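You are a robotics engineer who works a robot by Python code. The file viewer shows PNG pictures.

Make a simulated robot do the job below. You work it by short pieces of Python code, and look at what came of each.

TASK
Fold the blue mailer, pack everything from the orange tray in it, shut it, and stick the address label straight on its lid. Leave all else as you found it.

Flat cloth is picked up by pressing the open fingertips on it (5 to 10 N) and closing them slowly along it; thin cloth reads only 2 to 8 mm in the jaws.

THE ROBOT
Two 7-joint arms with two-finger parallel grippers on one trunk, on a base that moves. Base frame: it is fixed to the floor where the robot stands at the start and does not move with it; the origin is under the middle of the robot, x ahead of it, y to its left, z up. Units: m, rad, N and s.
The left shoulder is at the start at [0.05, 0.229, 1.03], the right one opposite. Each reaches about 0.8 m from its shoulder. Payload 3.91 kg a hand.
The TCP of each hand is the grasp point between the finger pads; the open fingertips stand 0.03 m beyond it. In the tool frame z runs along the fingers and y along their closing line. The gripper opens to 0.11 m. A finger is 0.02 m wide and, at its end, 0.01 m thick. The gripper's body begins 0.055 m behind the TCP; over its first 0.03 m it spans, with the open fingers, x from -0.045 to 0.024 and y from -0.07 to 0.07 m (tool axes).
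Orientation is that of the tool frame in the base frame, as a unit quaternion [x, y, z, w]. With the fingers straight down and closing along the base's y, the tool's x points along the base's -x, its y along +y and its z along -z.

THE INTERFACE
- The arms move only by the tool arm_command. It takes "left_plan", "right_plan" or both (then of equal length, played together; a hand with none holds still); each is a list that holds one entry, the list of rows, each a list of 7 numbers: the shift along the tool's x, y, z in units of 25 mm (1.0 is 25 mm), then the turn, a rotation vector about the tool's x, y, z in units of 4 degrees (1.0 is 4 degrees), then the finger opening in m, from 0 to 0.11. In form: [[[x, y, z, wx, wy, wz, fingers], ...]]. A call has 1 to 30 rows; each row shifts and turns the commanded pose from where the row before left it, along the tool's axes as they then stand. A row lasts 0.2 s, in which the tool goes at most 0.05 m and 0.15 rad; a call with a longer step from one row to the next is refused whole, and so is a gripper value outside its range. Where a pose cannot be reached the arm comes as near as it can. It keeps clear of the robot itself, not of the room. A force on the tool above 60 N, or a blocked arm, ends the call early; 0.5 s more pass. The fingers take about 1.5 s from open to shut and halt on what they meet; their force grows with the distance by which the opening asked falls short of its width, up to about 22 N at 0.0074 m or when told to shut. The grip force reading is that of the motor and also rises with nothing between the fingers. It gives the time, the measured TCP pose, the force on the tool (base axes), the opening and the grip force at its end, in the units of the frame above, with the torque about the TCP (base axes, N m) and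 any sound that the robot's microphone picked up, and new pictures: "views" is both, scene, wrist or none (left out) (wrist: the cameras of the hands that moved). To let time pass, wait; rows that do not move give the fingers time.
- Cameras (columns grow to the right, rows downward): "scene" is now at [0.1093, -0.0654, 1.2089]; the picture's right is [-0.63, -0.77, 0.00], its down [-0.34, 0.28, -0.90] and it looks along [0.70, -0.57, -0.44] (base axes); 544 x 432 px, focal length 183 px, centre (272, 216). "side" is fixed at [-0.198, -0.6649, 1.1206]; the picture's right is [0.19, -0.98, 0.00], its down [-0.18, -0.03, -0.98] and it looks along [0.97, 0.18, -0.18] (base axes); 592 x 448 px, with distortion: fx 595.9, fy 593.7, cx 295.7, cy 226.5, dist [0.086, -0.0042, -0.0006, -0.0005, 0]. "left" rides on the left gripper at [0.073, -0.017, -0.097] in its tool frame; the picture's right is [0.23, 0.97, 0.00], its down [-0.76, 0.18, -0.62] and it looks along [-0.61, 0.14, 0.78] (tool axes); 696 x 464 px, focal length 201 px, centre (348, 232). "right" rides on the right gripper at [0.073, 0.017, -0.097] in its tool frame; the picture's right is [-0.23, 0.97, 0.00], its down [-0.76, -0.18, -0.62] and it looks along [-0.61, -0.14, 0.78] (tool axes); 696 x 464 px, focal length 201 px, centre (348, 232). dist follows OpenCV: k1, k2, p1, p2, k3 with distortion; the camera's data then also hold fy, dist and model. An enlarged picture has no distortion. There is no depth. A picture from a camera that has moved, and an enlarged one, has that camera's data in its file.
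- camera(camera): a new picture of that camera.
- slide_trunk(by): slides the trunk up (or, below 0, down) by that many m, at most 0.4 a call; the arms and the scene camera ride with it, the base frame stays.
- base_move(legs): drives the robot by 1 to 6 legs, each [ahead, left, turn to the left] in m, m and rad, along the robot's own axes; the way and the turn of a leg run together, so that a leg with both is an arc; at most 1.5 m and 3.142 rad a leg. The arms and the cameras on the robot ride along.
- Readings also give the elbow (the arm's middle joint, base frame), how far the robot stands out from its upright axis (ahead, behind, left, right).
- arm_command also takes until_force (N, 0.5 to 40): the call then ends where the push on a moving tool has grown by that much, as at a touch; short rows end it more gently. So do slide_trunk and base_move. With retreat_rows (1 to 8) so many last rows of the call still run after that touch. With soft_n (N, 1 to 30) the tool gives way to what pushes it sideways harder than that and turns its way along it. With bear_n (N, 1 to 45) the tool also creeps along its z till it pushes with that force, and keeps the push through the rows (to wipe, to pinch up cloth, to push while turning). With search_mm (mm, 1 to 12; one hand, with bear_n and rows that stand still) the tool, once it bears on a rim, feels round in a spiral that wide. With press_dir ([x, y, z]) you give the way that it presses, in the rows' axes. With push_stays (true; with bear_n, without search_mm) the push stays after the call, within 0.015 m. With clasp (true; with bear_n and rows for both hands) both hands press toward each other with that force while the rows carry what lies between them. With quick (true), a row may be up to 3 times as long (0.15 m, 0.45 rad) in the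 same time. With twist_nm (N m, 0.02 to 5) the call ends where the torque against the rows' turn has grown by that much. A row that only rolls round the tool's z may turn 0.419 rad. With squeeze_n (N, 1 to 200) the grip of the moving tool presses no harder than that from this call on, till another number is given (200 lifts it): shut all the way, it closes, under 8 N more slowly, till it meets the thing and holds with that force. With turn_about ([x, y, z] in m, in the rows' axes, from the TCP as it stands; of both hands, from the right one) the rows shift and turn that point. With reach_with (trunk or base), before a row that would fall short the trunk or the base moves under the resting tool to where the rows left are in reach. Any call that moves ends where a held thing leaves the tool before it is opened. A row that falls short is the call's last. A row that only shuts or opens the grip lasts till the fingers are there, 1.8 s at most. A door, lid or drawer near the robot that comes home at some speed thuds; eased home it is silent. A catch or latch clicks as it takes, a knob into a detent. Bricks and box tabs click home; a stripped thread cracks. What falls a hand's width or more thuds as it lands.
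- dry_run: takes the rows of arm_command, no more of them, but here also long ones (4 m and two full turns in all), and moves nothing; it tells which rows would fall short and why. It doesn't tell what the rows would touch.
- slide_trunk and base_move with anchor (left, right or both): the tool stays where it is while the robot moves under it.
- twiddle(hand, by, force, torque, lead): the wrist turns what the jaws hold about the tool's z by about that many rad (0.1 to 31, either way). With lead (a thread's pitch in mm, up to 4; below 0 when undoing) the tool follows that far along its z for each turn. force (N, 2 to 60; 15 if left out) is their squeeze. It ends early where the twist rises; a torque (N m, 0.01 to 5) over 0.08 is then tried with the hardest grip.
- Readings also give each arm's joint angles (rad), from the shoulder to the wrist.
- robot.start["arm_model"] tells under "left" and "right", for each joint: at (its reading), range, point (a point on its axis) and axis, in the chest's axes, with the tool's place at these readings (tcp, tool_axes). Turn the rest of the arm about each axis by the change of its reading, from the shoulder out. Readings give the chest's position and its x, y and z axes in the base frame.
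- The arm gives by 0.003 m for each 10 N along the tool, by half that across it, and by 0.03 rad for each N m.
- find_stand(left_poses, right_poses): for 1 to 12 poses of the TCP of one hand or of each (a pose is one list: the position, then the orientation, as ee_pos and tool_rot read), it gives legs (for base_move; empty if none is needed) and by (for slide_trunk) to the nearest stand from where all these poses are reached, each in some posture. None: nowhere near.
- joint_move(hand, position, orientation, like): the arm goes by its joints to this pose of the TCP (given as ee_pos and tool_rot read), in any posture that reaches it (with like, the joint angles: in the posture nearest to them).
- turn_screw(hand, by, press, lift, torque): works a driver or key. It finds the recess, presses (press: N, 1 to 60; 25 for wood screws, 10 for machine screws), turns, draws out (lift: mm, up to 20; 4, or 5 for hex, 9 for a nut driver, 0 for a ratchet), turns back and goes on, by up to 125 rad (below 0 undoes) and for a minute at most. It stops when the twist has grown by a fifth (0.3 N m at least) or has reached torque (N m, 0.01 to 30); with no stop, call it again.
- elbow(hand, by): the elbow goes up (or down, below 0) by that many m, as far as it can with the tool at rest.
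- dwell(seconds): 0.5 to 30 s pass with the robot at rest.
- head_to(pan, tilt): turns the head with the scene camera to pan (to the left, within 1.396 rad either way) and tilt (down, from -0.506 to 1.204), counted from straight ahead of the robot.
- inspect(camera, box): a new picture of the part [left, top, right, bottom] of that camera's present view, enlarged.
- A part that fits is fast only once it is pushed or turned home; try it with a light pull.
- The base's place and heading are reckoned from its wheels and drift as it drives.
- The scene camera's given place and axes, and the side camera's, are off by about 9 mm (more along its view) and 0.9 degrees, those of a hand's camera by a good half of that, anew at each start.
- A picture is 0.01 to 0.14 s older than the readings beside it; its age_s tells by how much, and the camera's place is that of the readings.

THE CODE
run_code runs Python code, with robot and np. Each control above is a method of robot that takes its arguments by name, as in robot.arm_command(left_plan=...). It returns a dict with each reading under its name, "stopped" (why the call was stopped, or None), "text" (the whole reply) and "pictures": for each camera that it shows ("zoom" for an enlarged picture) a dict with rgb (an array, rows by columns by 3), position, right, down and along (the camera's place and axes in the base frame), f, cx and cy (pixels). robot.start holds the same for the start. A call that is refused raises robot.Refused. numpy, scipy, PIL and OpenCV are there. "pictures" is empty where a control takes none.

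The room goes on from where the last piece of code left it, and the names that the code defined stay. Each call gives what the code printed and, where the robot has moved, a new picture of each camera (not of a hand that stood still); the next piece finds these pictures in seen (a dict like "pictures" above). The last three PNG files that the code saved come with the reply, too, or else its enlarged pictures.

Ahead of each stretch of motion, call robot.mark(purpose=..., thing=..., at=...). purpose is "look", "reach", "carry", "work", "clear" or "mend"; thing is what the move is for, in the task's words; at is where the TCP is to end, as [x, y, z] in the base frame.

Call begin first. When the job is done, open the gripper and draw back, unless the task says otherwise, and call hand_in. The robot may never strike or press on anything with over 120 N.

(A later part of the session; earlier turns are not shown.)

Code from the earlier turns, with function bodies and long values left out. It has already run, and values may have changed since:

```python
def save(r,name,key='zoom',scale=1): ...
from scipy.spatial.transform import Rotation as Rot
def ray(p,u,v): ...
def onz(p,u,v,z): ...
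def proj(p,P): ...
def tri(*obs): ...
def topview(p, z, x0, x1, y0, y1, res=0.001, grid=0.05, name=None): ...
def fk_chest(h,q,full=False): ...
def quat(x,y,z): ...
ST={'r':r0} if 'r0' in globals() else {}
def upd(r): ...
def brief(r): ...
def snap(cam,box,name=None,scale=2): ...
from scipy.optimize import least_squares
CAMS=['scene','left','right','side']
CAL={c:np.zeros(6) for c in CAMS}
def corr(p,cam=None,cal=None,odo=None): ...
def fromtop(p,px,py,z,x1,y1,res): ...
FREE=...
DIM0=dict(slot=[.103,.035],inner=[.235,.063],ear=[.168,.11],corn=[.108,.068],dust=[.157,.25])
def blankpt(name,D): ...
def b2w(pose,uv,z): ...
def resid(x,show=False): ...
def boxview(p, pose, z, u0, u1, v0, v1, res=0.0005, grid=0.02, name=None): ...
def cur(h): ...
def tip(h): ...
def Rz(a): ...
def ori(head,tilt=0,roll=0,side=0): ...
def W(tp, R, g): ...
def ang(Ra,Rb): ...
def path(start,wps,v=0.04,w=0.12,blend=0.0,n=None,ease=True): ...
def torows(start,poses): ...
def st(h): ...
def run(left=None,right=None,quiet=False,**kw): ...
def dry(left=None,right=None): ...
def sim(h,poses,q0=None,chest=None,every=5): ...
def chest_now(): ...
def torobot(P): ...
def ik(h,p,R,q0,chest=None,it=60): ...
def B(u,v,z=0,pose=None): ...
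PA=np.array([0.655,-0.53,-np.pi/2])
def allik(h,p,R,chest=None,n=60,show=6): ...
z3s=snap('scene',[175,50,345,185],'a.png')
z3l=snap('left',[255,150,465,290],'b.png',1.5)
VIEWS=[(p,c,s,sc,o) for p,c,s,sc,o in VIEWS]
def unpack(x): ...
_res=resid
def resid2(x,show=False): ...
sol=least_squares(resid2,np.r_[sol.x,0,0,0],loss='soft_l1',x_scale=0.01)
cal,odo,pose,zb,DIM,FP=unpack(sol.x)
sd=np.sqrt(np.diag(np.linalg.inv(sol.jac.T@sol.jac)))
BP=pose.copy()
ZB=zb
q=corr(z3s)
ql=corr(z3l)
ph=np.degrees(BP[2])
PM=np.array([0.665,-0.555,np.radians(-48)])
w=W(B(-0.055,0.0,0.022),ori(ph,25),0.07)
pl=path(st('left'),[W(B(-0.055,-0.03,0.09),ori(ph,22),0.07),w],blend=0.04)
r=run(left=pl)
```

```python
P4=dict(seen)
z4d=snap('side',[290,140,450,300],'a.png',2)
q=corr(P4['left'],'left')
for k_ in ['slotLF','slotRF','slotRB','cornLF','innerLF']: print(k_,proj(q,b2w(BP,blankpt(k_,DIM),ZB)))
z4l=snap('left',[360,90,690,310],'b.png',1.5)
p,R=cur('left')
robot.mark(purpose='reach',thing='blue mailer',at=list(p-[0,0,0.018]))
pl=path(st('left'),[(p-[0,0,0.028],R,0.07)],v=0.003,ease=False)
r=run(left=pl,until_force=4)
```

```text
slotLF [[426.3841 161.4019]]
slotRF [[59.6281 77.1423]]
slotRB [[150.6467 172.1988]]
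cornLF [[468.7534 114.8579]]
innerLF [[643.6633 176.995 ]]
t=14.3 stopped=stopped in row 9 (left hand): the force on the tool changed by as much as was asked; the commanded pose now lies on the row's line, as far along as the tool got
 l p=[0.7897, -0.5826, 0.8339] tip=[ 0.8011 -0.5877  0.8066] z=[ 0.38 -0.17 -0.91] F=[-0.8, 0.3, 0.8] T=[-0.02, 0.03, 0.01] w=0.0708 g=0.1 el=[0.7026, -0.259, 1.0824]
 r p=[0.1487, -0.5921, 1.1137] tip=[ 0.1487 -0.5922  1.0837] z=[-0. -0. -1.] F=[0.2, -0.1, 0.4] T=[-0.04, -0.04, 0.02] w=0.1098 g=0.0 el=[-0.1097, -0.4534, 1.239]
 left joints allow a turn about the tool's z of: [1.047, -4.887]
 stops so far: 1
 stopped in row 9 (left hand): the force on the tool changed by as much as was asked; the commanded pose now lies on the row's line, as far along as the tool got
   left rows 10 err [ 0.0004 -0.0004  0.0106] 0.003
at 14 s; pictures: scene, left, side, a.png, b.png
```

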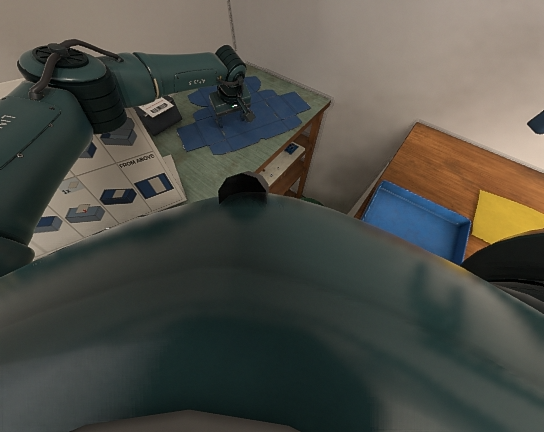

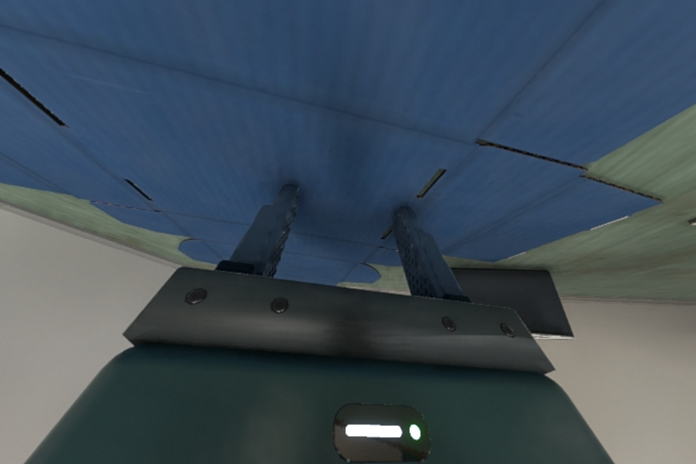

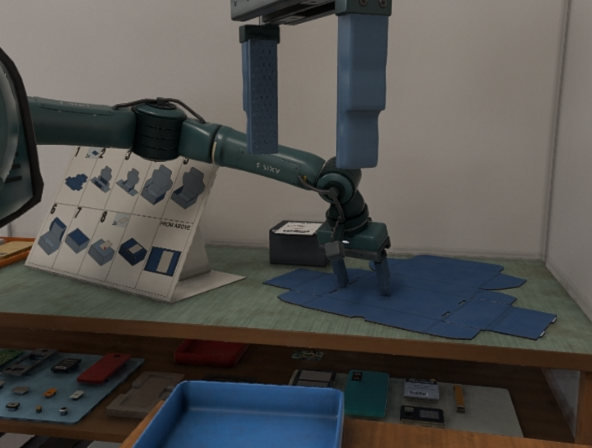

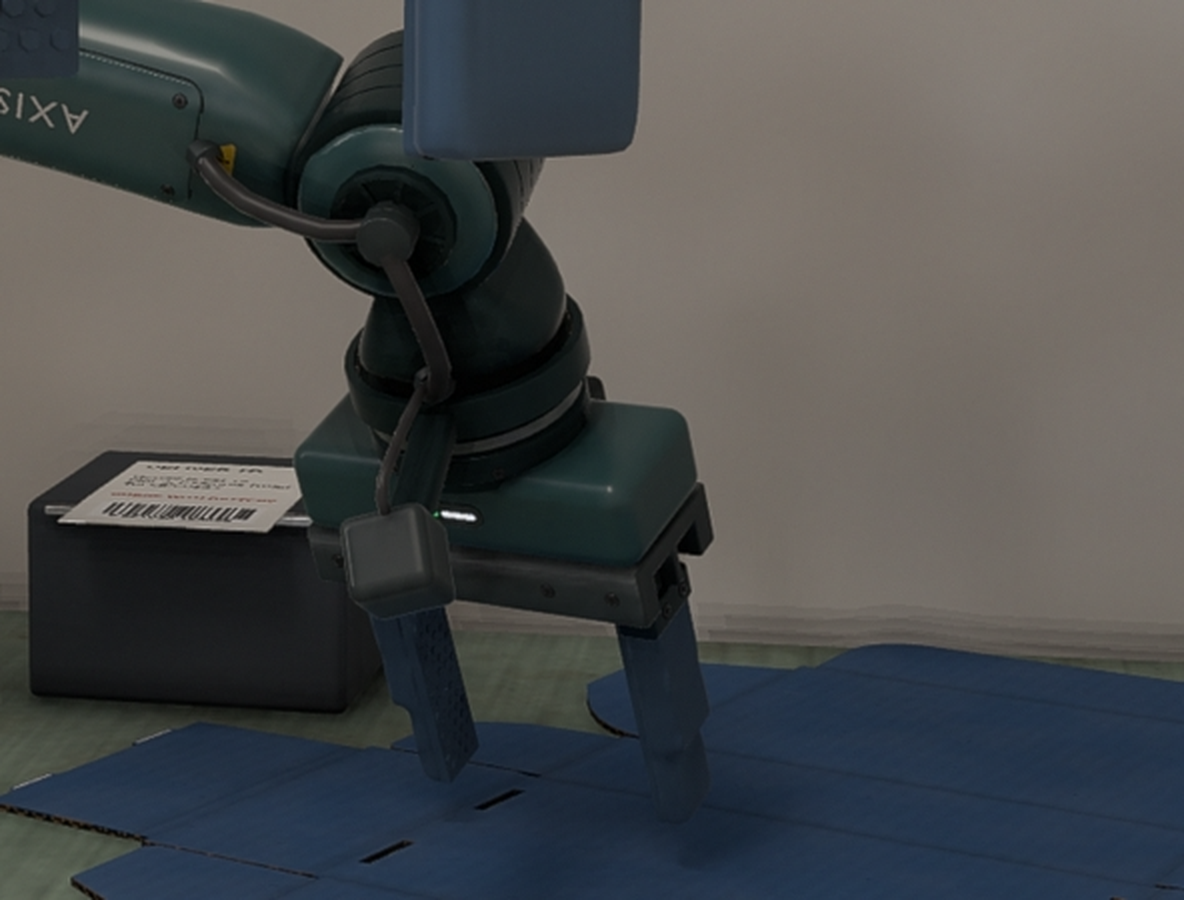

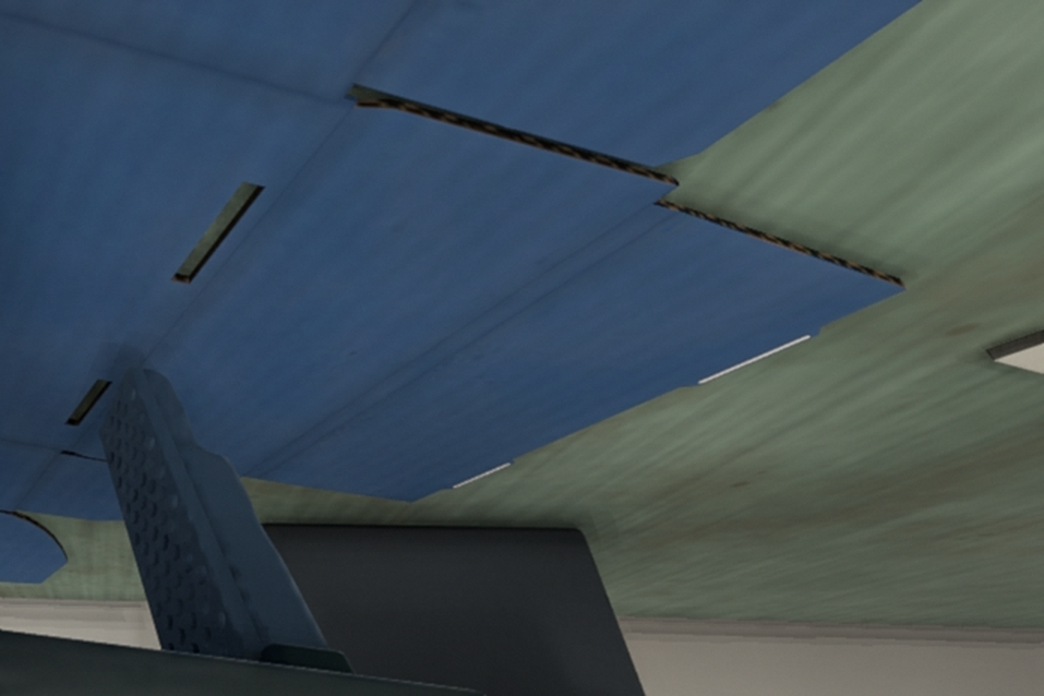

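```python
def w2b(P,pose=None):
    pose=BP if pose is None else pose; d=np.array(P[:2])-pose[:2]; c,s=np.cos(pose[2]),np.sin(pose[2])
    return np.array([d[0]*s-d[1]*c,d[0]*c+d[1]*s,P[2]-ZB])
def heel(h):
    p,R=cur(h); return p+0.03*R[:,2]+0.01*R[:,0]
def WH(c,R,g): return (np.array(c)-0.03*R[:,2]-0.01*R[:,0],R,g)
def dragpath(h,P0,P1,t0,t1,n,g):
    c=w2b(heel(h),P0); out=[]
    for i in range(1,n+1):
        t=i/n; t=t*t*(3-2*t); P=P0+(P1-P0)*t
        out.append(WH(B(*c,P),ori(np.degrees(P[2]),t0+(t1-t0)*t),g))
    return out
PM=np.array([0.665,-0.58,np.radians(-48)])
HC=w2b(heel('left')); print(HC)
pl=dragpath('left',BP,PM,25,15,14,0.07); pl=[st('left')]*3+pl+[pl[-1]]*2
robot.mark(purpose='work',thing='blue mailer: slide its front wall over the bench edge',at=list(pl[-1][0]))
R=cur('left')[1]; pd=list(map(float,ori(0,20).T@[0,0,-1]))
r=run(left=pl,bear_n=9,press_dir=pd,push_stays=True); print(r['left_joint angles'])
```

```text
[-0.0531 -0.0098 -0.0004]
t=18.2 stopped=None
 l p=[0.6999, -0.539, 0.8349] tip=[ 0.7055 -0.545   0.806 ] z=[ 0.19 -0.2  -0.96] F=[2.8, -1.1, 7.8] T=[-0.07, -0.05, 0.05] w=0.0708 g=0.1 el=[0.7416, -0.2184, 1.0952]
 r p=[0.1485, -0.5918, 1.1138] tip=[ 0.1485 -0.5919  1.0838] z=[-0. -0. -1.] F=[0.2, -0.1, 0.0] T=[0.0, 0.0, 0.03] w=0.1098 g=0.1 el=[-0.1097, -0.4534, 1.239]
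 left_mean force: [3.15, -1.11, 8.39]
 left_still pressing with: 9
 right_mean force: [-0.08, -0.18, -0.38]
 left joints allow a turn about the tool's z of: [0.873, -5.411]
 stops so far: 1
   left rows 19 err [ 0.0007 -0.0004  0.0009] 0.016
[1.545, 0.323, -1.833, 1.304, -1.782, 1.182, -1.993]
at 18 s; pictures: scene, left, side
```

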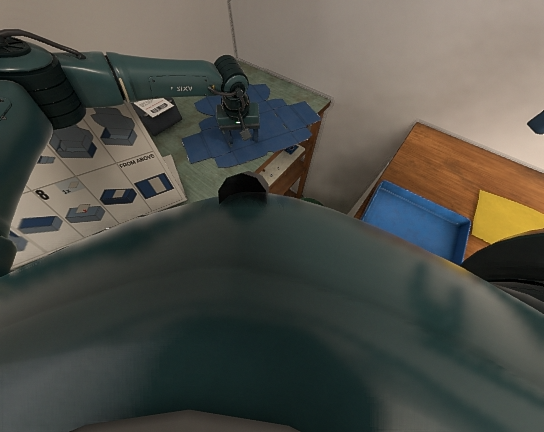

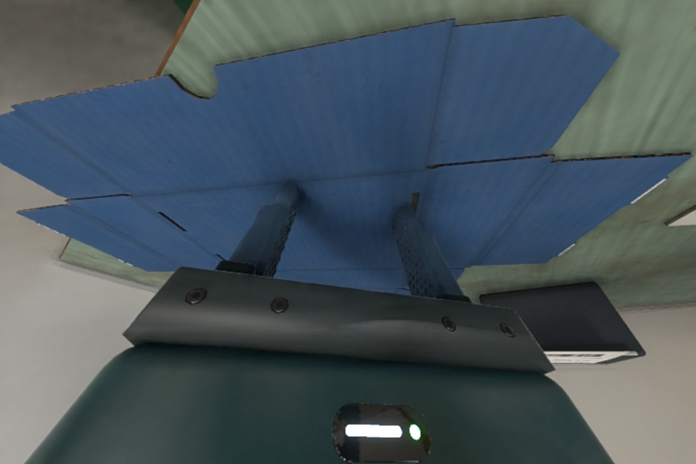

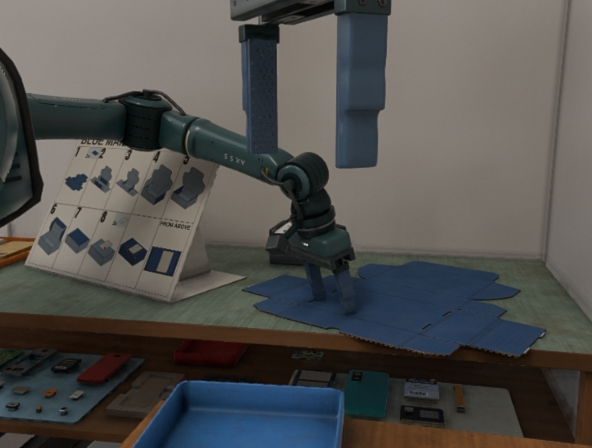

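```python
P5=dict(seen)
def fitpose(views,p0,zfree=False):
    def f(x):
        out=[]
        for p,cam,sc,ob in views:
            q=corr(p,cam)
            for k,uv in ob.items():
                l=blankpt(k,DIM) if isinstance(k,str) else k
                out+=list(proj(q,b2w(x[:3],l[:2],ZB+(l[2] if len(l)>2 else 0)+(x[3] if zfree else 0)))[0]-np.array(uv)/sc)
        return np.array(out)
    s=least_squares(f,np.r_[p0,0] if zfree else p0,x_scale=0.01,loss='soft_l1'); print('fit',s.x,np.degrees(s.x[2]).round(1),'res',f(s.x).round(1)); return s.x[:3]
BP1=fitpose([(P5['left'],'left',1,dict(cornLF=(428,167),cornRF=(131,195),earLF=(619,53),innerLF=(691,154),innerRF=(17,212),slotRF=(173,221)))],PM)
print(w2b(heel('left'),BP1))
z=snap('scene',[175,65,335,192],'a.png'); z5s=z
topview(corr(z),ZB,0.5,1.1,-0.96,-0.26,0.0007,0.05,'b.png')
z=snap('side',[235,200,555,400],'c.png',1.8)
```

```text
fit [ 0.7241 -0.6094 -0.4675] -26.8 res [ 0.7 -1.7  2.7 -2.9 -0.7 -1.6 -2.6  0.1  0.4 -1.9  2.2 -1.1]
[-0.0525 -0.0547  0.0005]
at 18 s; pictures: a.png, b.png, c.png
```

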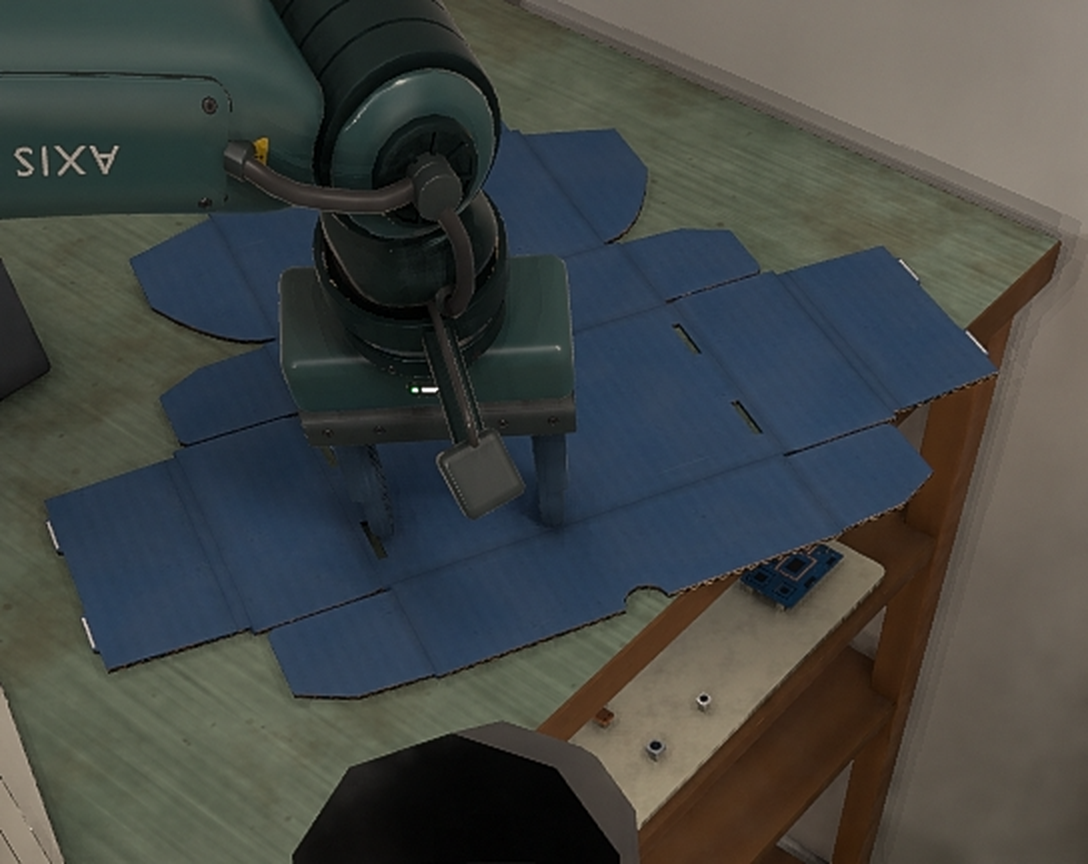

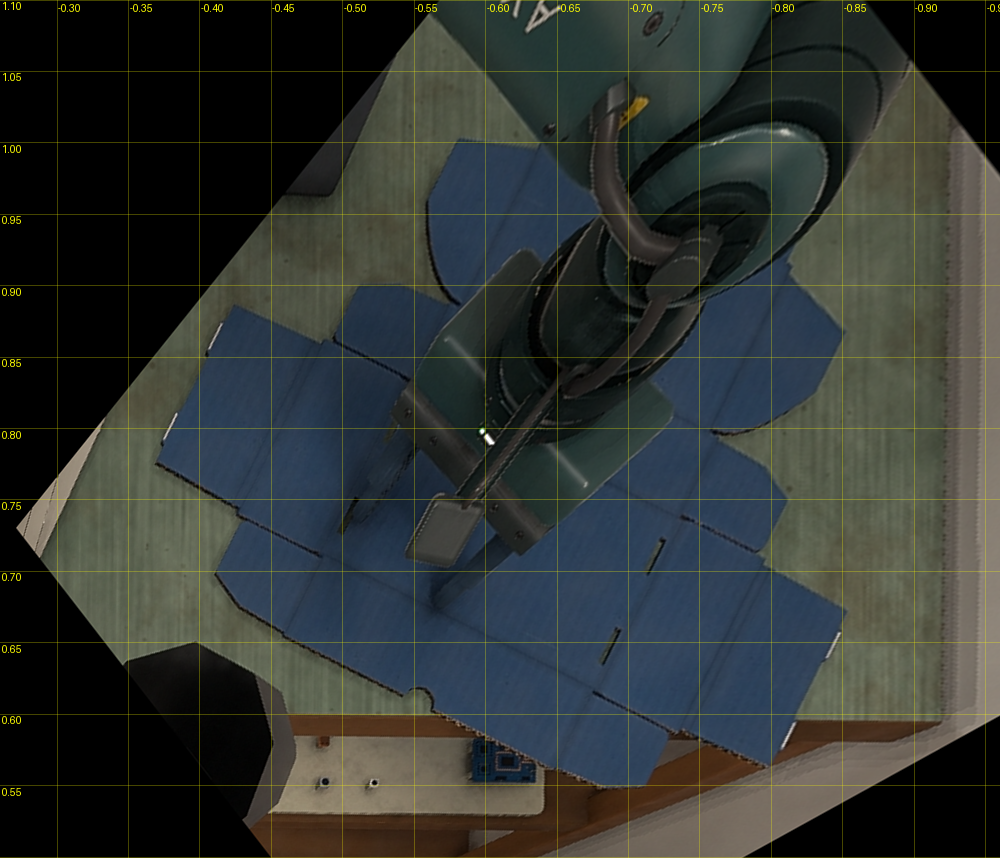

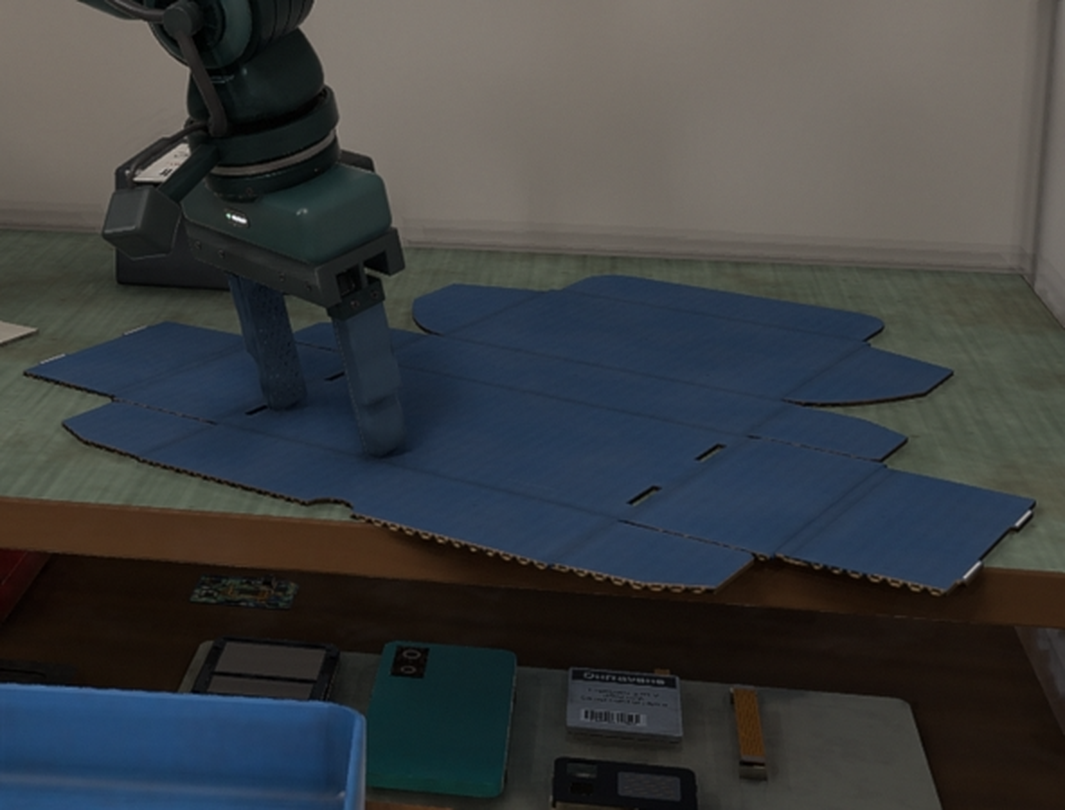

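```python
BP=fitpose([(P5['left'],'left',1,dict(cornLF=(428,167),cornRF=(131,195),earLF=(619,53),innerLF=(691,154),innerRF=(17,212),slotRF=(173,221))),
  (z5s,'scene',2,dict(slotRF=(747,417),slotRB=(687,338),innerRF=(996,372),innerRB=(884,247),innerLF=(108,668),innerLB=(45,501),earRF=(933,470),earLF=(294,695),cornRF=(785,455),cornLF=(388,589)))],BP1)
def pinchF(P,a,g,r=0.036,u=0.09,dz=0):
    # fingertips r from the front crease, wall at angle a
    ar=np.radians(a)
    return W(B(u,-0.068-r*np.cos(ar),-0.0015+r*np.sin(ar)+dz,P),ori(np.degrees(P[2]),90-a,-90),g)
w0=pinchF(BP,32,0.08,0.036+0.07); w1=pinchF(BP,32,0.08)
sel=allik('right',w0[0],w0[1],None,60)
PA=np.array([0.655,-0.53,-np.pi/2])
seq=[w1]+[pinchF(BP+(PA-BP)*t,a,0) for t,a in((.25,45),(.5,60),(.75,75),(1,90),(1,120))]
for m,q,pts in sel[:3]:
    print('--'); sim('right',path(w0,seq),q0=q,every=4)
```

```text
fit [ 0.724  -0.6099 -0.4658] -26.7 res [-0.4 -1.7  2.5 -2.5 -2.6 -1.7 -3.5 -0.2  0.8 -1.4  2.  -0.8 -0.5  0.8 -0.3  1.1  0.6  0.5 -1.   0.4 -0.4  0.4  0.6 -0.  -0.6  2.  -0.2  0.1 -0.9  0.6  0.3
 -0.4]
   m0.50 [ 1.55  0.77 -2.01  2.01  0.18 -0.76  0.01] el [ 0.11 -0.62  1.09] wr [ 0.38 -0.54  0.97]
   m0.50 [ 0.44  0.51 -0.63  2.01  0.36 -1.05 -1.17] el [ 0.1  -0.5   0.86] wr [ 0.38 -0.54  0.97]
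   m0.19 [ 0.18 -0.21 -0.05  2.01  0.2  -1.28 -1.99] el [ 0.23 -0.33  0.81] wr [ 0.38 -0.54  0.97]
   m0.08 [ 0.54  0.61 -0.77  2.01 -2.78  1.    2.12] el [ 0.09 -0.53  0.89] wr [ 0.38 -0.54  0.97]
--
0 e0.000 [ 1.52  0.72 -1.99  1.94  0.18 -0.73  0.  ] el [ 0.13 -0.62  1.09] wr [ 0.39 -0.54  0.96]
4 e0.000 [ 1.48  0.54 -1.94  1.82  0.39 -0.91 -0.02] el [ 0.18 -0.61  1.08] wr [ 0.45 -0.52  0.96]
8 e0.000 [ 1.5   0.39 -1.82  1.83  0.75 -1.28  0.05] el [ 0.23 -0.6   1.08] wr [ 0.49 -0.47  1.  ]
12 e0.000 [ 1.48  0.23 -1.67  1.68  1.15 -1.52  0.22] el [ 0.27 -0.58  1.08] wr [ 0.54 -0.45  1.04]
16 e0.000 [ 1.43  0.19 -1.56  1.55  1.43 -1.56  0.44] el [ 0.29 -0.57  1.06] wr [ 0.56 -0.46  1.06]
20 e0.000 [ 1.31  0.25 -1.42  1.26  1.77 -1.54  0.07] el [ 0.26 -0.58  1.03] wr [ 0.56 -0.58  1.03]
21 e0.000 [ 1.3   0.25 -1.41  1.21  1.82 -1.56  0.02] el [ 0.26 -0.58  1.03] wr [ 0.56 -0.59  1.02]
--
0 e0.000 [ 0.46  0.47 -0.65  1.94  0.35 -1.01 -1.18] el [ 0.11 -0.5   0.86] wr [ 0.39 -0.54  0.96]
4 e0.000 [ 0.51  0.29 -0.7   1.82  0.17 -1.2  -1.06] el [ 0.17 -0.48  0.85] wr [ 0.45 -0.52  0.96]
8 e0.000 [ 0.56  0.09 -0.73  1.83  0.03 -1.68 -0.85] el [ 0.23 -0.46  0.85] wr [ 0.49 -0.47  1.  ]
12 e0.000 [ 1.07  0.18 -1.21  1.68  0.75 -1.86 -0.02] el [ 0.27 -0.55  0.97] wr [ 0.54 -0.45  1.04]
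16 e0.000 [ 1.18  0.15 -1.26  1.55  1.17 -1.8   0.38] el [ 0.29 -0.55  1.  ] wr [ 0.56 -0.46  1.06]
20 e0.000 [ 1.16  0.21 -1.17  1.26  1.56 -1.7   0.08] el [ 0.27 -0.56  0.99] wr [ 0.56 -0.58  1.03]
21 e0.000 [ 1.16  0.21 -1.17  1.21  1.61 -1.7   0.04] el [ 0.27 -0.56  0.99] wr [ 0.56 -0.59  1.02]
--
0 e0.000 [ 0.21 -0.18 -0.08  1.94  0.2  -1.22 -1.96] el [ 0.23 -0.34  0.81] wr [ 0.39 -0.54  0.96]
4 e0.000 [ 0.27 -0.19 -0.24  1.82 -0.05 -1.24 -1.65] el [ 0.24 -0.35  0.82] wr [ 0.45 -0.52  0.96]
8 e0.000 [ 0.34 -0.24 -0.42  1.83 -0.31 -1.63 -1.26] el [ 0.27 -0.35  0.83] wr [ 0.49 -0.47  1.  ]
12 e0.011 [ 0.42 -0.4  -0.38  1.68 -0.52 -1.98 -1.02] el [ 0.31 -0.36  0.86] wr [ 0.54 -0.44  1.04]
13 e0.053 [ 0.5  -0.4  -0.45  1.65 -0.37 -2.01 -0.82] el [ 0.32 -0.34  0.86] wr [ 0.54 -0.47  1.02]
14 e0.055 [ 0.49 -0.4  -0.34  1.61 -0.44 -2.01 -0.8 ] el [ 0.33 -0.36  0.87] wr [ 0.56 -0.45  1.05]
15 e0.069 [ 0.58 -0.38 -0.46  1.58 -0.15 -2.01 -0.52] el [ 0.33 -0.36  0.88] wr [ 0.56 -0.46  1.05]
16 e0.000 [ 1.15  0.14 -1.22  1.55  1.13 -1.83  0.36] el [ 0.29 -0.55  0.99] wr [ 0.56 -0.46  1.06]
20 e0.000 [ 1.15  0.2  -1.14  1.26  1.54 -1.72  0.08] el [ 0.27 -0.56  0.99] wr [ 0.56 -0.58  1.03]
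21 e0.000 [ 1.15  0.2  -1.14  1.21  1.59 -1.71  0.04] el [ 0.27 -0.56  0.99] wr [ 0.56 -0.59  1.02]
at 18 s; pictures: none, as the robot has not moved
```

```python
def jpath(h,q1,q0=None,n=10):
    q0=np.array(ST[h+'_joint angles']) if q0 is None else q0; c,A=chest_now()
    for t in np.linspace(0,1,n+1):
        T,TR,pts,ax=fk_chest(h,q0+(np.array(q1)-q0)*t,True)
        T=A@T+c; TR=A@TR; pts=(A@pts.T).T+c
        print('%.1f'%t,'tcp',T.round(3),'z',TR[:,2].round(2),'el',pts[3].round(2),'wr',pts[5].round(2))
qa=sel[0][1]; jpath('right',qa)
w00=pinchF(BP,32,0.08,0.036+0.07,dz=0.03); qb,e,_=ik('right',w00[0],w00[1],qa); print(qb,e)
try: dry(right=path(st('right'),[w00,w1]))
except Exception as ex: print(ex)
```

```text
0.0 tcp [ 0.149 -0.591  1.113] z [-0.  0. -1.] el [-0.11 -0.45  1.24] wr [ 0.15 -0.59  1.3 ]
0.1 tcp [ 0.145 -0.632  1.072] z [ 0.07 -0.07 -0.99] el [-0.12 -0.47  1.2 ] wr [ 0.13 -0.62  1.26]
0.2 tcp [ 0.154 -0.667  1.028] z [ 0.12 -0.15 -0.98] el [-0.12 -0.48  1.16] wr [ 0.13 -0.64  1.21]
0.3 tcp [ 0.176 -0.694  0.985] z [ 0.16 -0.22 -0.96] el [-0.11 -0.5   1.13] wr [ 0.15 -0.65  1.17]
0.4 tcp [ 0.213 -0.713  0.948] z [ 0.2  -0.3  -0.93] el [-0.09 -0.52  1.1 ] wr [ 0.17 -0.66  1.13]
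0.5 tcp [ 0.261 -0.722  0.919] z [ 0.26 -0.38 -0.89] el [-0.07 -0.54  1.08] wr [ 0.21 -0.65  1.09]
0.6 tcp [ 0.317 -0.721  0.9  ] z [ 0.33 -0.45 -0.83] el [-0.04 -0.57  1.06] wr [ 0.25 -0.64  1.06]
0.7 tcp [ 0.377 -0.708  0.889] z [ 0.43 -0.5  -0.76] el [-0.   -0.59  1.06] wr [ 0.3  -0.61  1.03]
0.8 tcp [ 0.434 -0.683  0.884] z [ 0.54 -0.51 -0.67] el [ 0.04 -0.6   1.06] wr [ 0.33 -0.59  1.01]
0.9 tcp [ 0.484 -0.649  0.88 ] z [ 0.66 -0.47 -0.59] el [ 0.07 -0.61  1.07] wr [ 0.36 -0.56  0.99]
1.0 tcp [ 0.52  -0.608  0.873] z [ 0.76 -0.38 -0.53] el [ 0.11 -0.62  1.09] wr [ 0.38 -0.54  0.97]
[ 1.6285  0.7838 -1.9993  2.0533  0.2892 -0.7681 -0.047 ] 1.1279391954900687e-05
right hand would fall short: row 20, 21, 22 (row 20: joint 1, 2 at its end (1 is at the shoulder); short by 0.033 m and 0.017 rad; another posture of the arm reaches the last pose; with reach_with the robot looks for a place from which the rows are in reach)
at 18 s; pictures: scene, side
```

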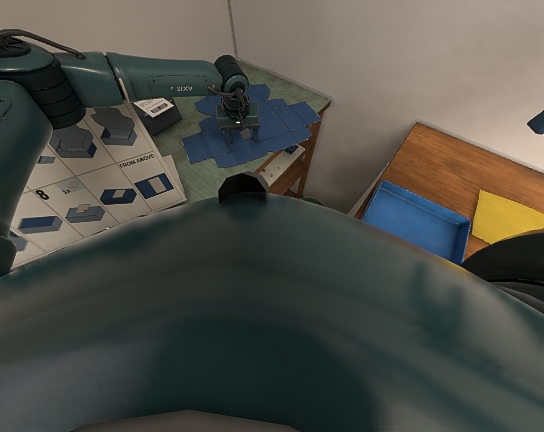

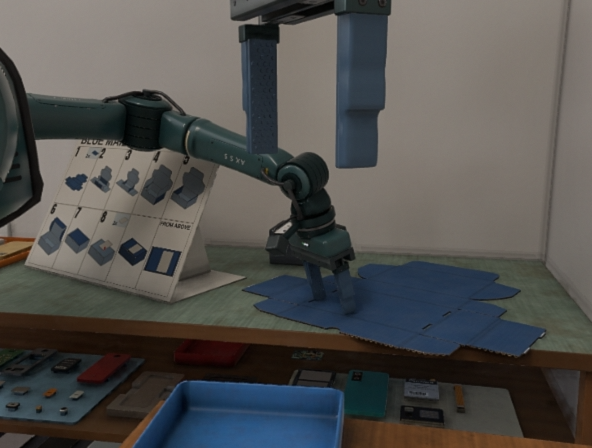

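```python
w00=pinchF(BP,32,0.08,0.036+0.08,dz=0.10); qb,e,_=ik('right',w00[0],w00[1],qa); print(qb,e); jpath('right',qb,n=6)
robot.mark(purpose='reach',thing='front wall of the blue mailer',at=list(w1[0]))
r=upd(robot.joint_move(hand='right',position=list(map(float,w00[0])),orientation=list(map(float,Rot.from_matrix(w00[1]).as_quat())),like=list(map(float,qb)))); brief(r); print(r['right_joint angles'])
```

```text
[ 1.8509  0.8284 -1.9942  2.1422  0.5599 -0.7877 -0.162 ] 2.6457497370286176e-05
0.0 tcp [ 0.149 -0.591  1.113] z [-0.  0. -1.] el [-0.11 -0.45  1.24] wr [ 0.15 -0.59  1.3 ]
0.2 tcp [ 0.156 -0.643  1.056] z [ 0.15 -0.11 -0.98] el [-0.12 -0.47  1.17] wr [ 0.13 -0.62  1.24]
0.3 tcp [ 0.203 -0.679  1.006] z [ 0.27 -0.22 -0.94] el [-0.11 -0.5   1.12] wr [ 0.15 -0.64  1.18]
0.5 tcp [ 0.281 -0.694  0.976] z [ 0.38 -0.32 -0.87] el [-0.07 -0.54  1.09] wr [ 0.21 -0.63  1.14]
0.7 tcp [ 0.373 -0.684  0.97 ] z [ 0.51 -0.4  -0.76] el [-0.02 -0.58  1.09] wr [ 0.28 -0.61  1.11]
0.8 tcp [ 0.456 -0.65   0.976] z [ 0.64 -0.43 -0.63] el [ 0.04 -0.6   1.11] wr [ 0.33 -0.57  1.1 ]
1.0 tcp [ 0.512 -0.604  0.979] z [ 0.76 -0.38 -0.53] el [ 0.09 -0.61  1.16] wr [ 0.37 -0.53  1.08]
t=22.1 stopped=None
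 l p=[0.7004, -0.5386, 0.8334] tip=[ 0.7058 -0.5446  0.8045] z=[ 0.18 -0.2  -0.96] F=[1.1, -0.8, 9.2] T=[-0.02, -0.04, 0.0] w=0.0708 g=0.1 el=[0.7416, -0.2184, 1.0952]
 r p=[0.5114, -0.6039, 0.9784] tip=[ 0.5343 -0.6153  0.9626] z=[ 0.76 -0.38 -0.53] F=[0.0, 0.2, -0.3] T=[0.01, -0.01, 0.02] w=0.1098 g=0.0 el=[0.0858, -0.6151, 1.1516]
 left_still pressing with: 9
 stops so far: 1
[1.813, 0.843, -1.944, 2.143, 0.572, -0.799, -0.202]
at 22 s; pictures: scene, right, side
```

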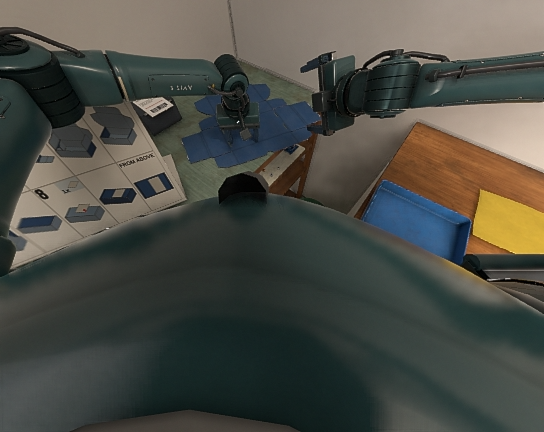

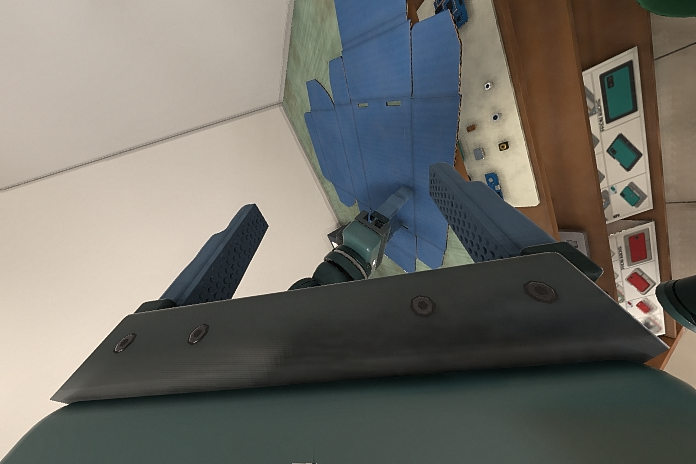

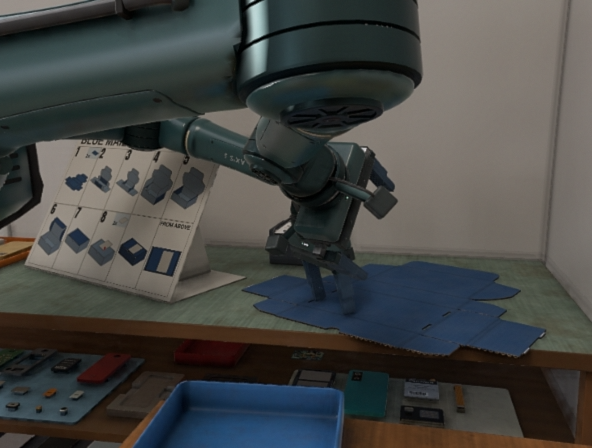

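```python
P6=dict(seen); z6r=snap('right',[290,10,530,170],'a.png',1.5)
wp=pinchF(BP,32,0.08,0.036+0.03)
pl=path(st('right'),[pinchF(BP,32,0.08,0.036+0.07,dz=0.005),wp],blend=0.02,v=0.03)
r=run(right=pl); P7=dict(seen)
z7r=snap('right',[240,90,540,290],'b.png',1.5)
z7d=snap('side',[320,250,520,400],'c.png',1.8)
```

```text
t=24.0 stopped=None
 l p=[0.7003, -0.5386, 0.8334] tip=[ 0.7057 -0.5446  0.8045] z=[ 0.18 -0.2  -0.96] F=[0.8, -0.9, 8.8] T=[-0.04, -0.01, 0.0] w=0.0708 g=0.0 el=[0.7429, -0.2201, 1.0953]
 r p=[0.5496, -0.6227, 0.8529] tip=[ 0.5722 -0.6343  0.8369] z=[ 0.75 -0.39 -0.53] F=[-0.6, -0.4, -0.6] T=[0.0, 0.02, 0.0] w=0.0796 g=0.0 el=[0.1381, -0.6147, 1.0712]
 left_still pressing with: 9
 right joints allow a turn about the tool's z of: [4.712, -3.665]
 stops so far: 1
   right rows 6 err [-0.0005  0.0005  0.0007] 0.009
at 24 s; pictures: scene, right, side, a.png, b.png, c.png
```

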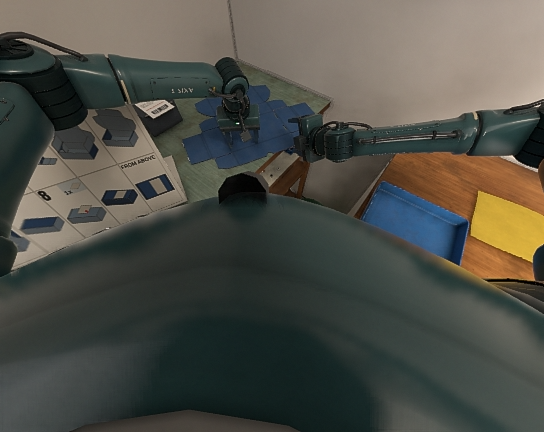

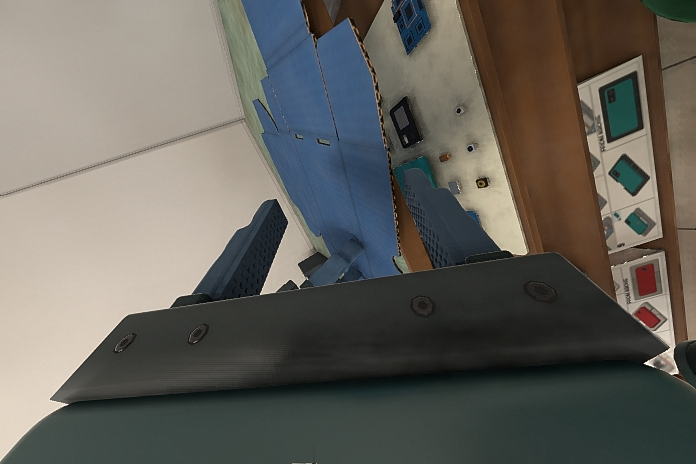

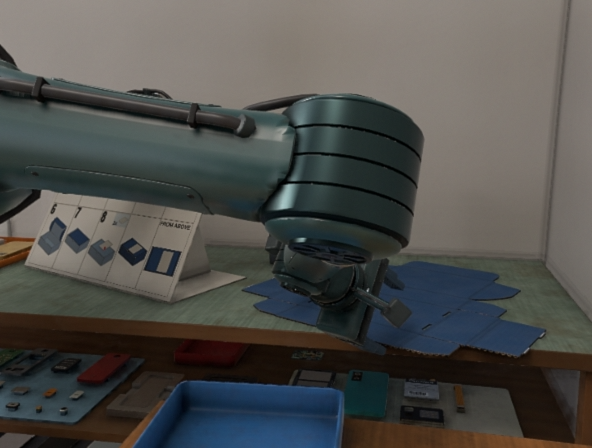

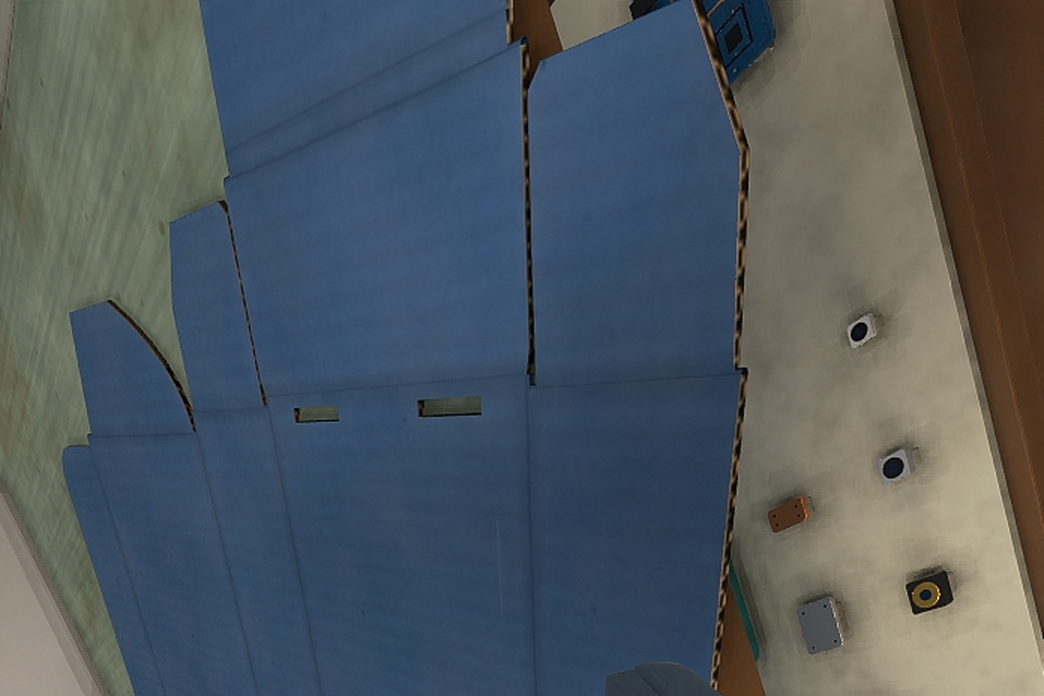

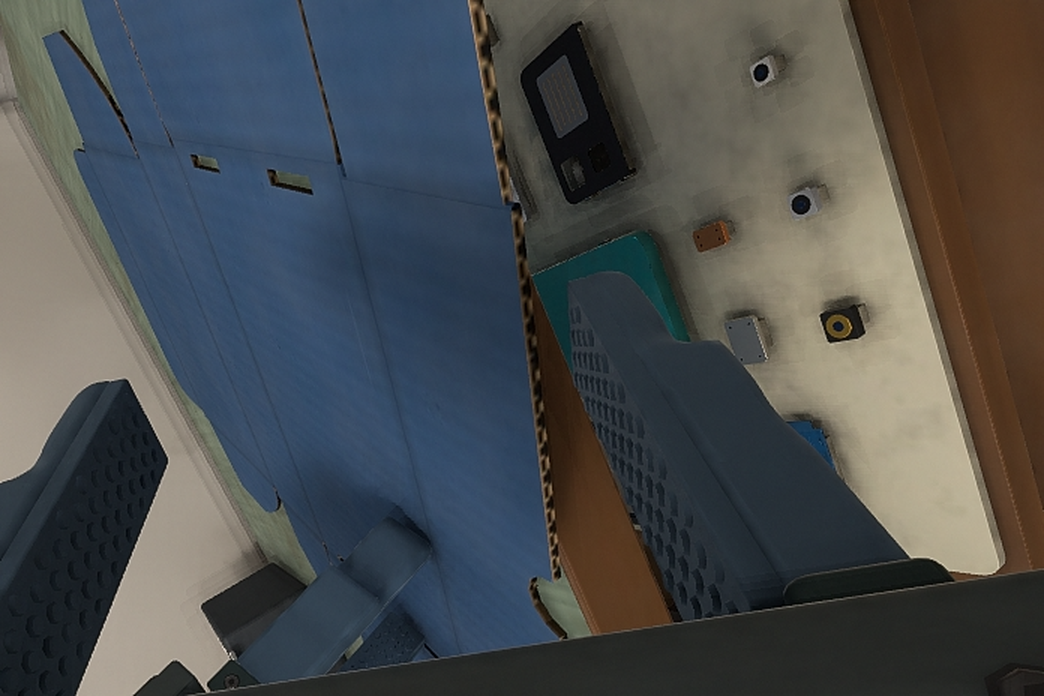

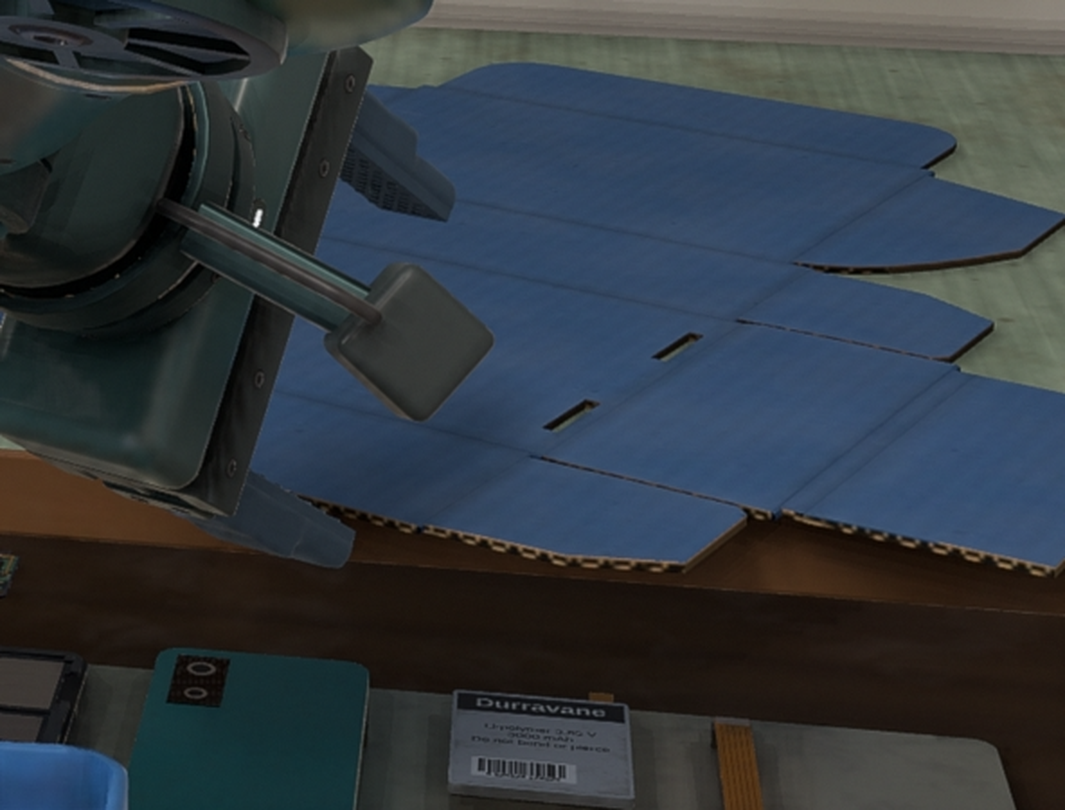

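```python
V2=[(p,c,s,0,sc,o) for p,c,s,sc,o in VIEWS]
V2.append((P4['left'],'left',2,0,1,dict(slotRF=(59,80),slotRB=(151,173))))
V2.append((z4l,'left',2,0,1.5,dict(slotLF=(216,236),slotLB=(88,402),cornLF=(352,94),innerLF=(905,288),innerLB=(412,501))))
V2.append((P5['left'],'left',2,1,1,dict(cornLF=(428,167),earLF=(619,53),innerLF=(691,154),innerRF=(17,212),slotRF=(173,221))))
V2.append((z5s,'scene',2,1,2,dict(slotRF=(747,417),slotRB=(687,338),innerRF=(996,372),innerRB=(884,247),innerLF=(108,668),innerLB=(45,501),earRF=(933,470),earLF=(294,695),cornRF=(785,455),cornLF=(388,589),s2=(655,748),s3=(703,701))))
V2.append((z6r,'right',2,1,1.5,dict(slotRF=(449,406),slotRB=(316,414),cornRF=(533,385),cornRB=(265,406),earRB=(170,224),dustR=(70,313),s1=(927,594),s2=(893,467),s3=(860,331))))
V2.append((z7r,'right',2,1,1.5,dict(slotRF=(289,181),slotRB=(205,163),cornRF=(343,177),cornRB=(172,148),dustR=(44,37),s1=(839,325),s2=(801,204),s3=(761,73))))
V2.append((z7d,'side',0,1,1.8,dict(slotRF=(571,415),slotRB=(677,346),cornRF=(535,457),earRF=(681,563),earRB=(993,322))))
def unpack3(x):
    cal={c:x[6*i:6*i+6] for i,c in enumerate(CAMS)}; i=24
    odo={0:x[i:i+3]+x[i+3:i+6],1:x[i+3:i+6],2:np.zeros(3)}; i+=6
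    poses=[x[i:i+3],x[i+3:i+6]]; z=x[i+6]; i+=7
    D={}
    for k in DIM0: D[k]=x[i:i+2]; i+=2
    F={}
    for k in FREE: F[k]=x[i:i+3]; i+=3
    return cal,odo,poses,z,D,F
def resid3(x,show=False):
    cal,odo,poses,z,D,F=unpack3(x); out=[]
    for p,cam,s_,pi,sc,ob in V2:
        q=corr(p,cam,cal,odo[s_]); e=[]
        for k,uv in ob.items():
            P=F[k] if k in F else b2w(poses[pi],blankpt(k,D),z)
            d=np.linalg.norm(P-q['position'])
            e.append((proj(q,P)[0]-np.array(uv)/sc)/np.hypot(0.8,0.0005*q['f']/d))
        if show: print(cam,s_,pi,np.abs(e).max().round(1),np.std(e).round(2))
        out+=list(np.ravel(e))
    for c in CAMS:
        s=1 if c in('scene','side') else 0.55
        out+=list(cal[c][:3]/(np.array([.005,.005,.008])*s))+list(cal[c][3:]/(0.010*s))
    out+=list(x[24:27]/[.006,.006,.015])+list(x[27:30]/.006)+[(z-0.802)/0.001]
    return np.array(out)
x0=np.r_[sol.x[:27],sol.x[-3:],sol.x[27:30],BP,0.802,sol.x[31:-3]]
sol3=least_squares(resid3,x0,loss='soft_l1',x_scale=0.01); resid3(sol3.x,True)
cal,odo,poses,zb,DIM,FP=unpack3(sol3.x); print(cal,odo,poses,zb,DIM,FP,sep='\n')
CAL.update({k:v.copy() for k,v in cal.items()}); BP=poses[1].copy(); ZB=zb; ODO0=odo[0].copy()
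p,R=cur('right'); q=corr(z7r)
for s in([.01,-.0398,.03],[-.01,-.0398,.03],[.01,.0398,.03]): print(proj(q,p+R@s)*1.5)
print('edge',onz(q,555/1.5,560/1.5,ZB-.003),onz(q,592/1.5,633/1.5,ZB-.003))
print(w2b(tip('right')))
```

```text
scene 1 0 1.5 0.44
left 1 0 2.2 0.59
scene 0 0 1.6 0.51
left 0 0 1.3 0.76
side 0 0 1.9 0.66
scene 0 0 3.7 1.0
scene 1 0 0.9 0.45
side 0 0 1.5 0.67
left 1 0 2.2 0.8
scene 1 0 0.6 0.19
scene 0 0 0.6 0.27
scene 2 0 1.6 0.43
left 2 0 3.6 0.84
left 2 0 1.6 0.67
left 2 0 1.2 0.51
left 2 1 1.7 0.68
scene 2 1 1.9 0.56
right 2 1 2.9 0.96
right 2 1 1.4 0.65
side 0 1 1.6 1.05
{'scene': array([ 0.0058,  0.0054, -0.0078, -0.0007, -0.0025, -0.0051]), 'left': array([ 0.0023, -0.0027,  0.0003, -0.0064,  0.0036,  0.0126]), 'right': array([ 0.0047,  0.0043,  0.0157,  0.0019,  0.0045, -0.0029]), 'side': array([-0.0049,  0.0041,  0.0063, -0.0079, -0.0155,  0.0008])}
{0: array([-0.0041, -0.0011, -0.0136]), 1: array([-0.0048,  0.0011,  0.0004]), 2: array([0., 0., 0.])}
[array([ 0.7791, -0.6355, -0.4233]), array([ 0.7221, -0.609 , -0.4638])]
0.8030541269069853
{'slot': array([0.1019, 0.0351]), 'inner': array([0.2385, 0.0603]), 'ear': array([0.1667, 0.1117]), 'corn': array([0.1059, 0.0683]), 'dust': array([0.1508, 0.2337])}
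{'foot': array([ 0.85  , -0.354 ,  0.8027]), 'labelR': array([ 0.9292, -0.4688,  0.8732]), 'labelL': array([ 0.9298, -0.3924,  0.8746]), 's1': array([ 0.6453, -0.5583,  0.6156]), 's2': array([ 0.6458, -0.6085,  0.6142]), 's3': array([ 0.6451, -0.6585,  0.6132]), 'cardBR': array([ 0.6746, -0.2728,  0.8063]), 'cardTR': array([ 0.8118, -0.3359,  1.0652])}
[[130.5431 351.7938]]
[[173.7457 439.7563]]
[[568.0734 256.1389]]
edge [ 0.6007 -0.5644  0.8001] [ 0.5985 -0.5424  0.8001]
[ 0.0897 -0.1228  0.0339]
at 24 s; pictures: none, as the robot has not moved
```

```python
for s in([.01,-.0398,.03],[-.01,-.0398,.03],[.01,.0398,.03]): print(proj(z7r,p+R@s)*1.5)
za=snap('right',[230,140,470,300],'a.png',1.5)
zb_=snap('left',[240,140,480,300],'b.png',1.5)
zc=snap('scene',[270,95,370,175],'c.png',2)
```

```text
[[182.56   387.8429]]
[[217.8157 463.967 ]]
[[572.5324 304.9192]]
at 24 s; pictures: a.png, b.png, c.png
```

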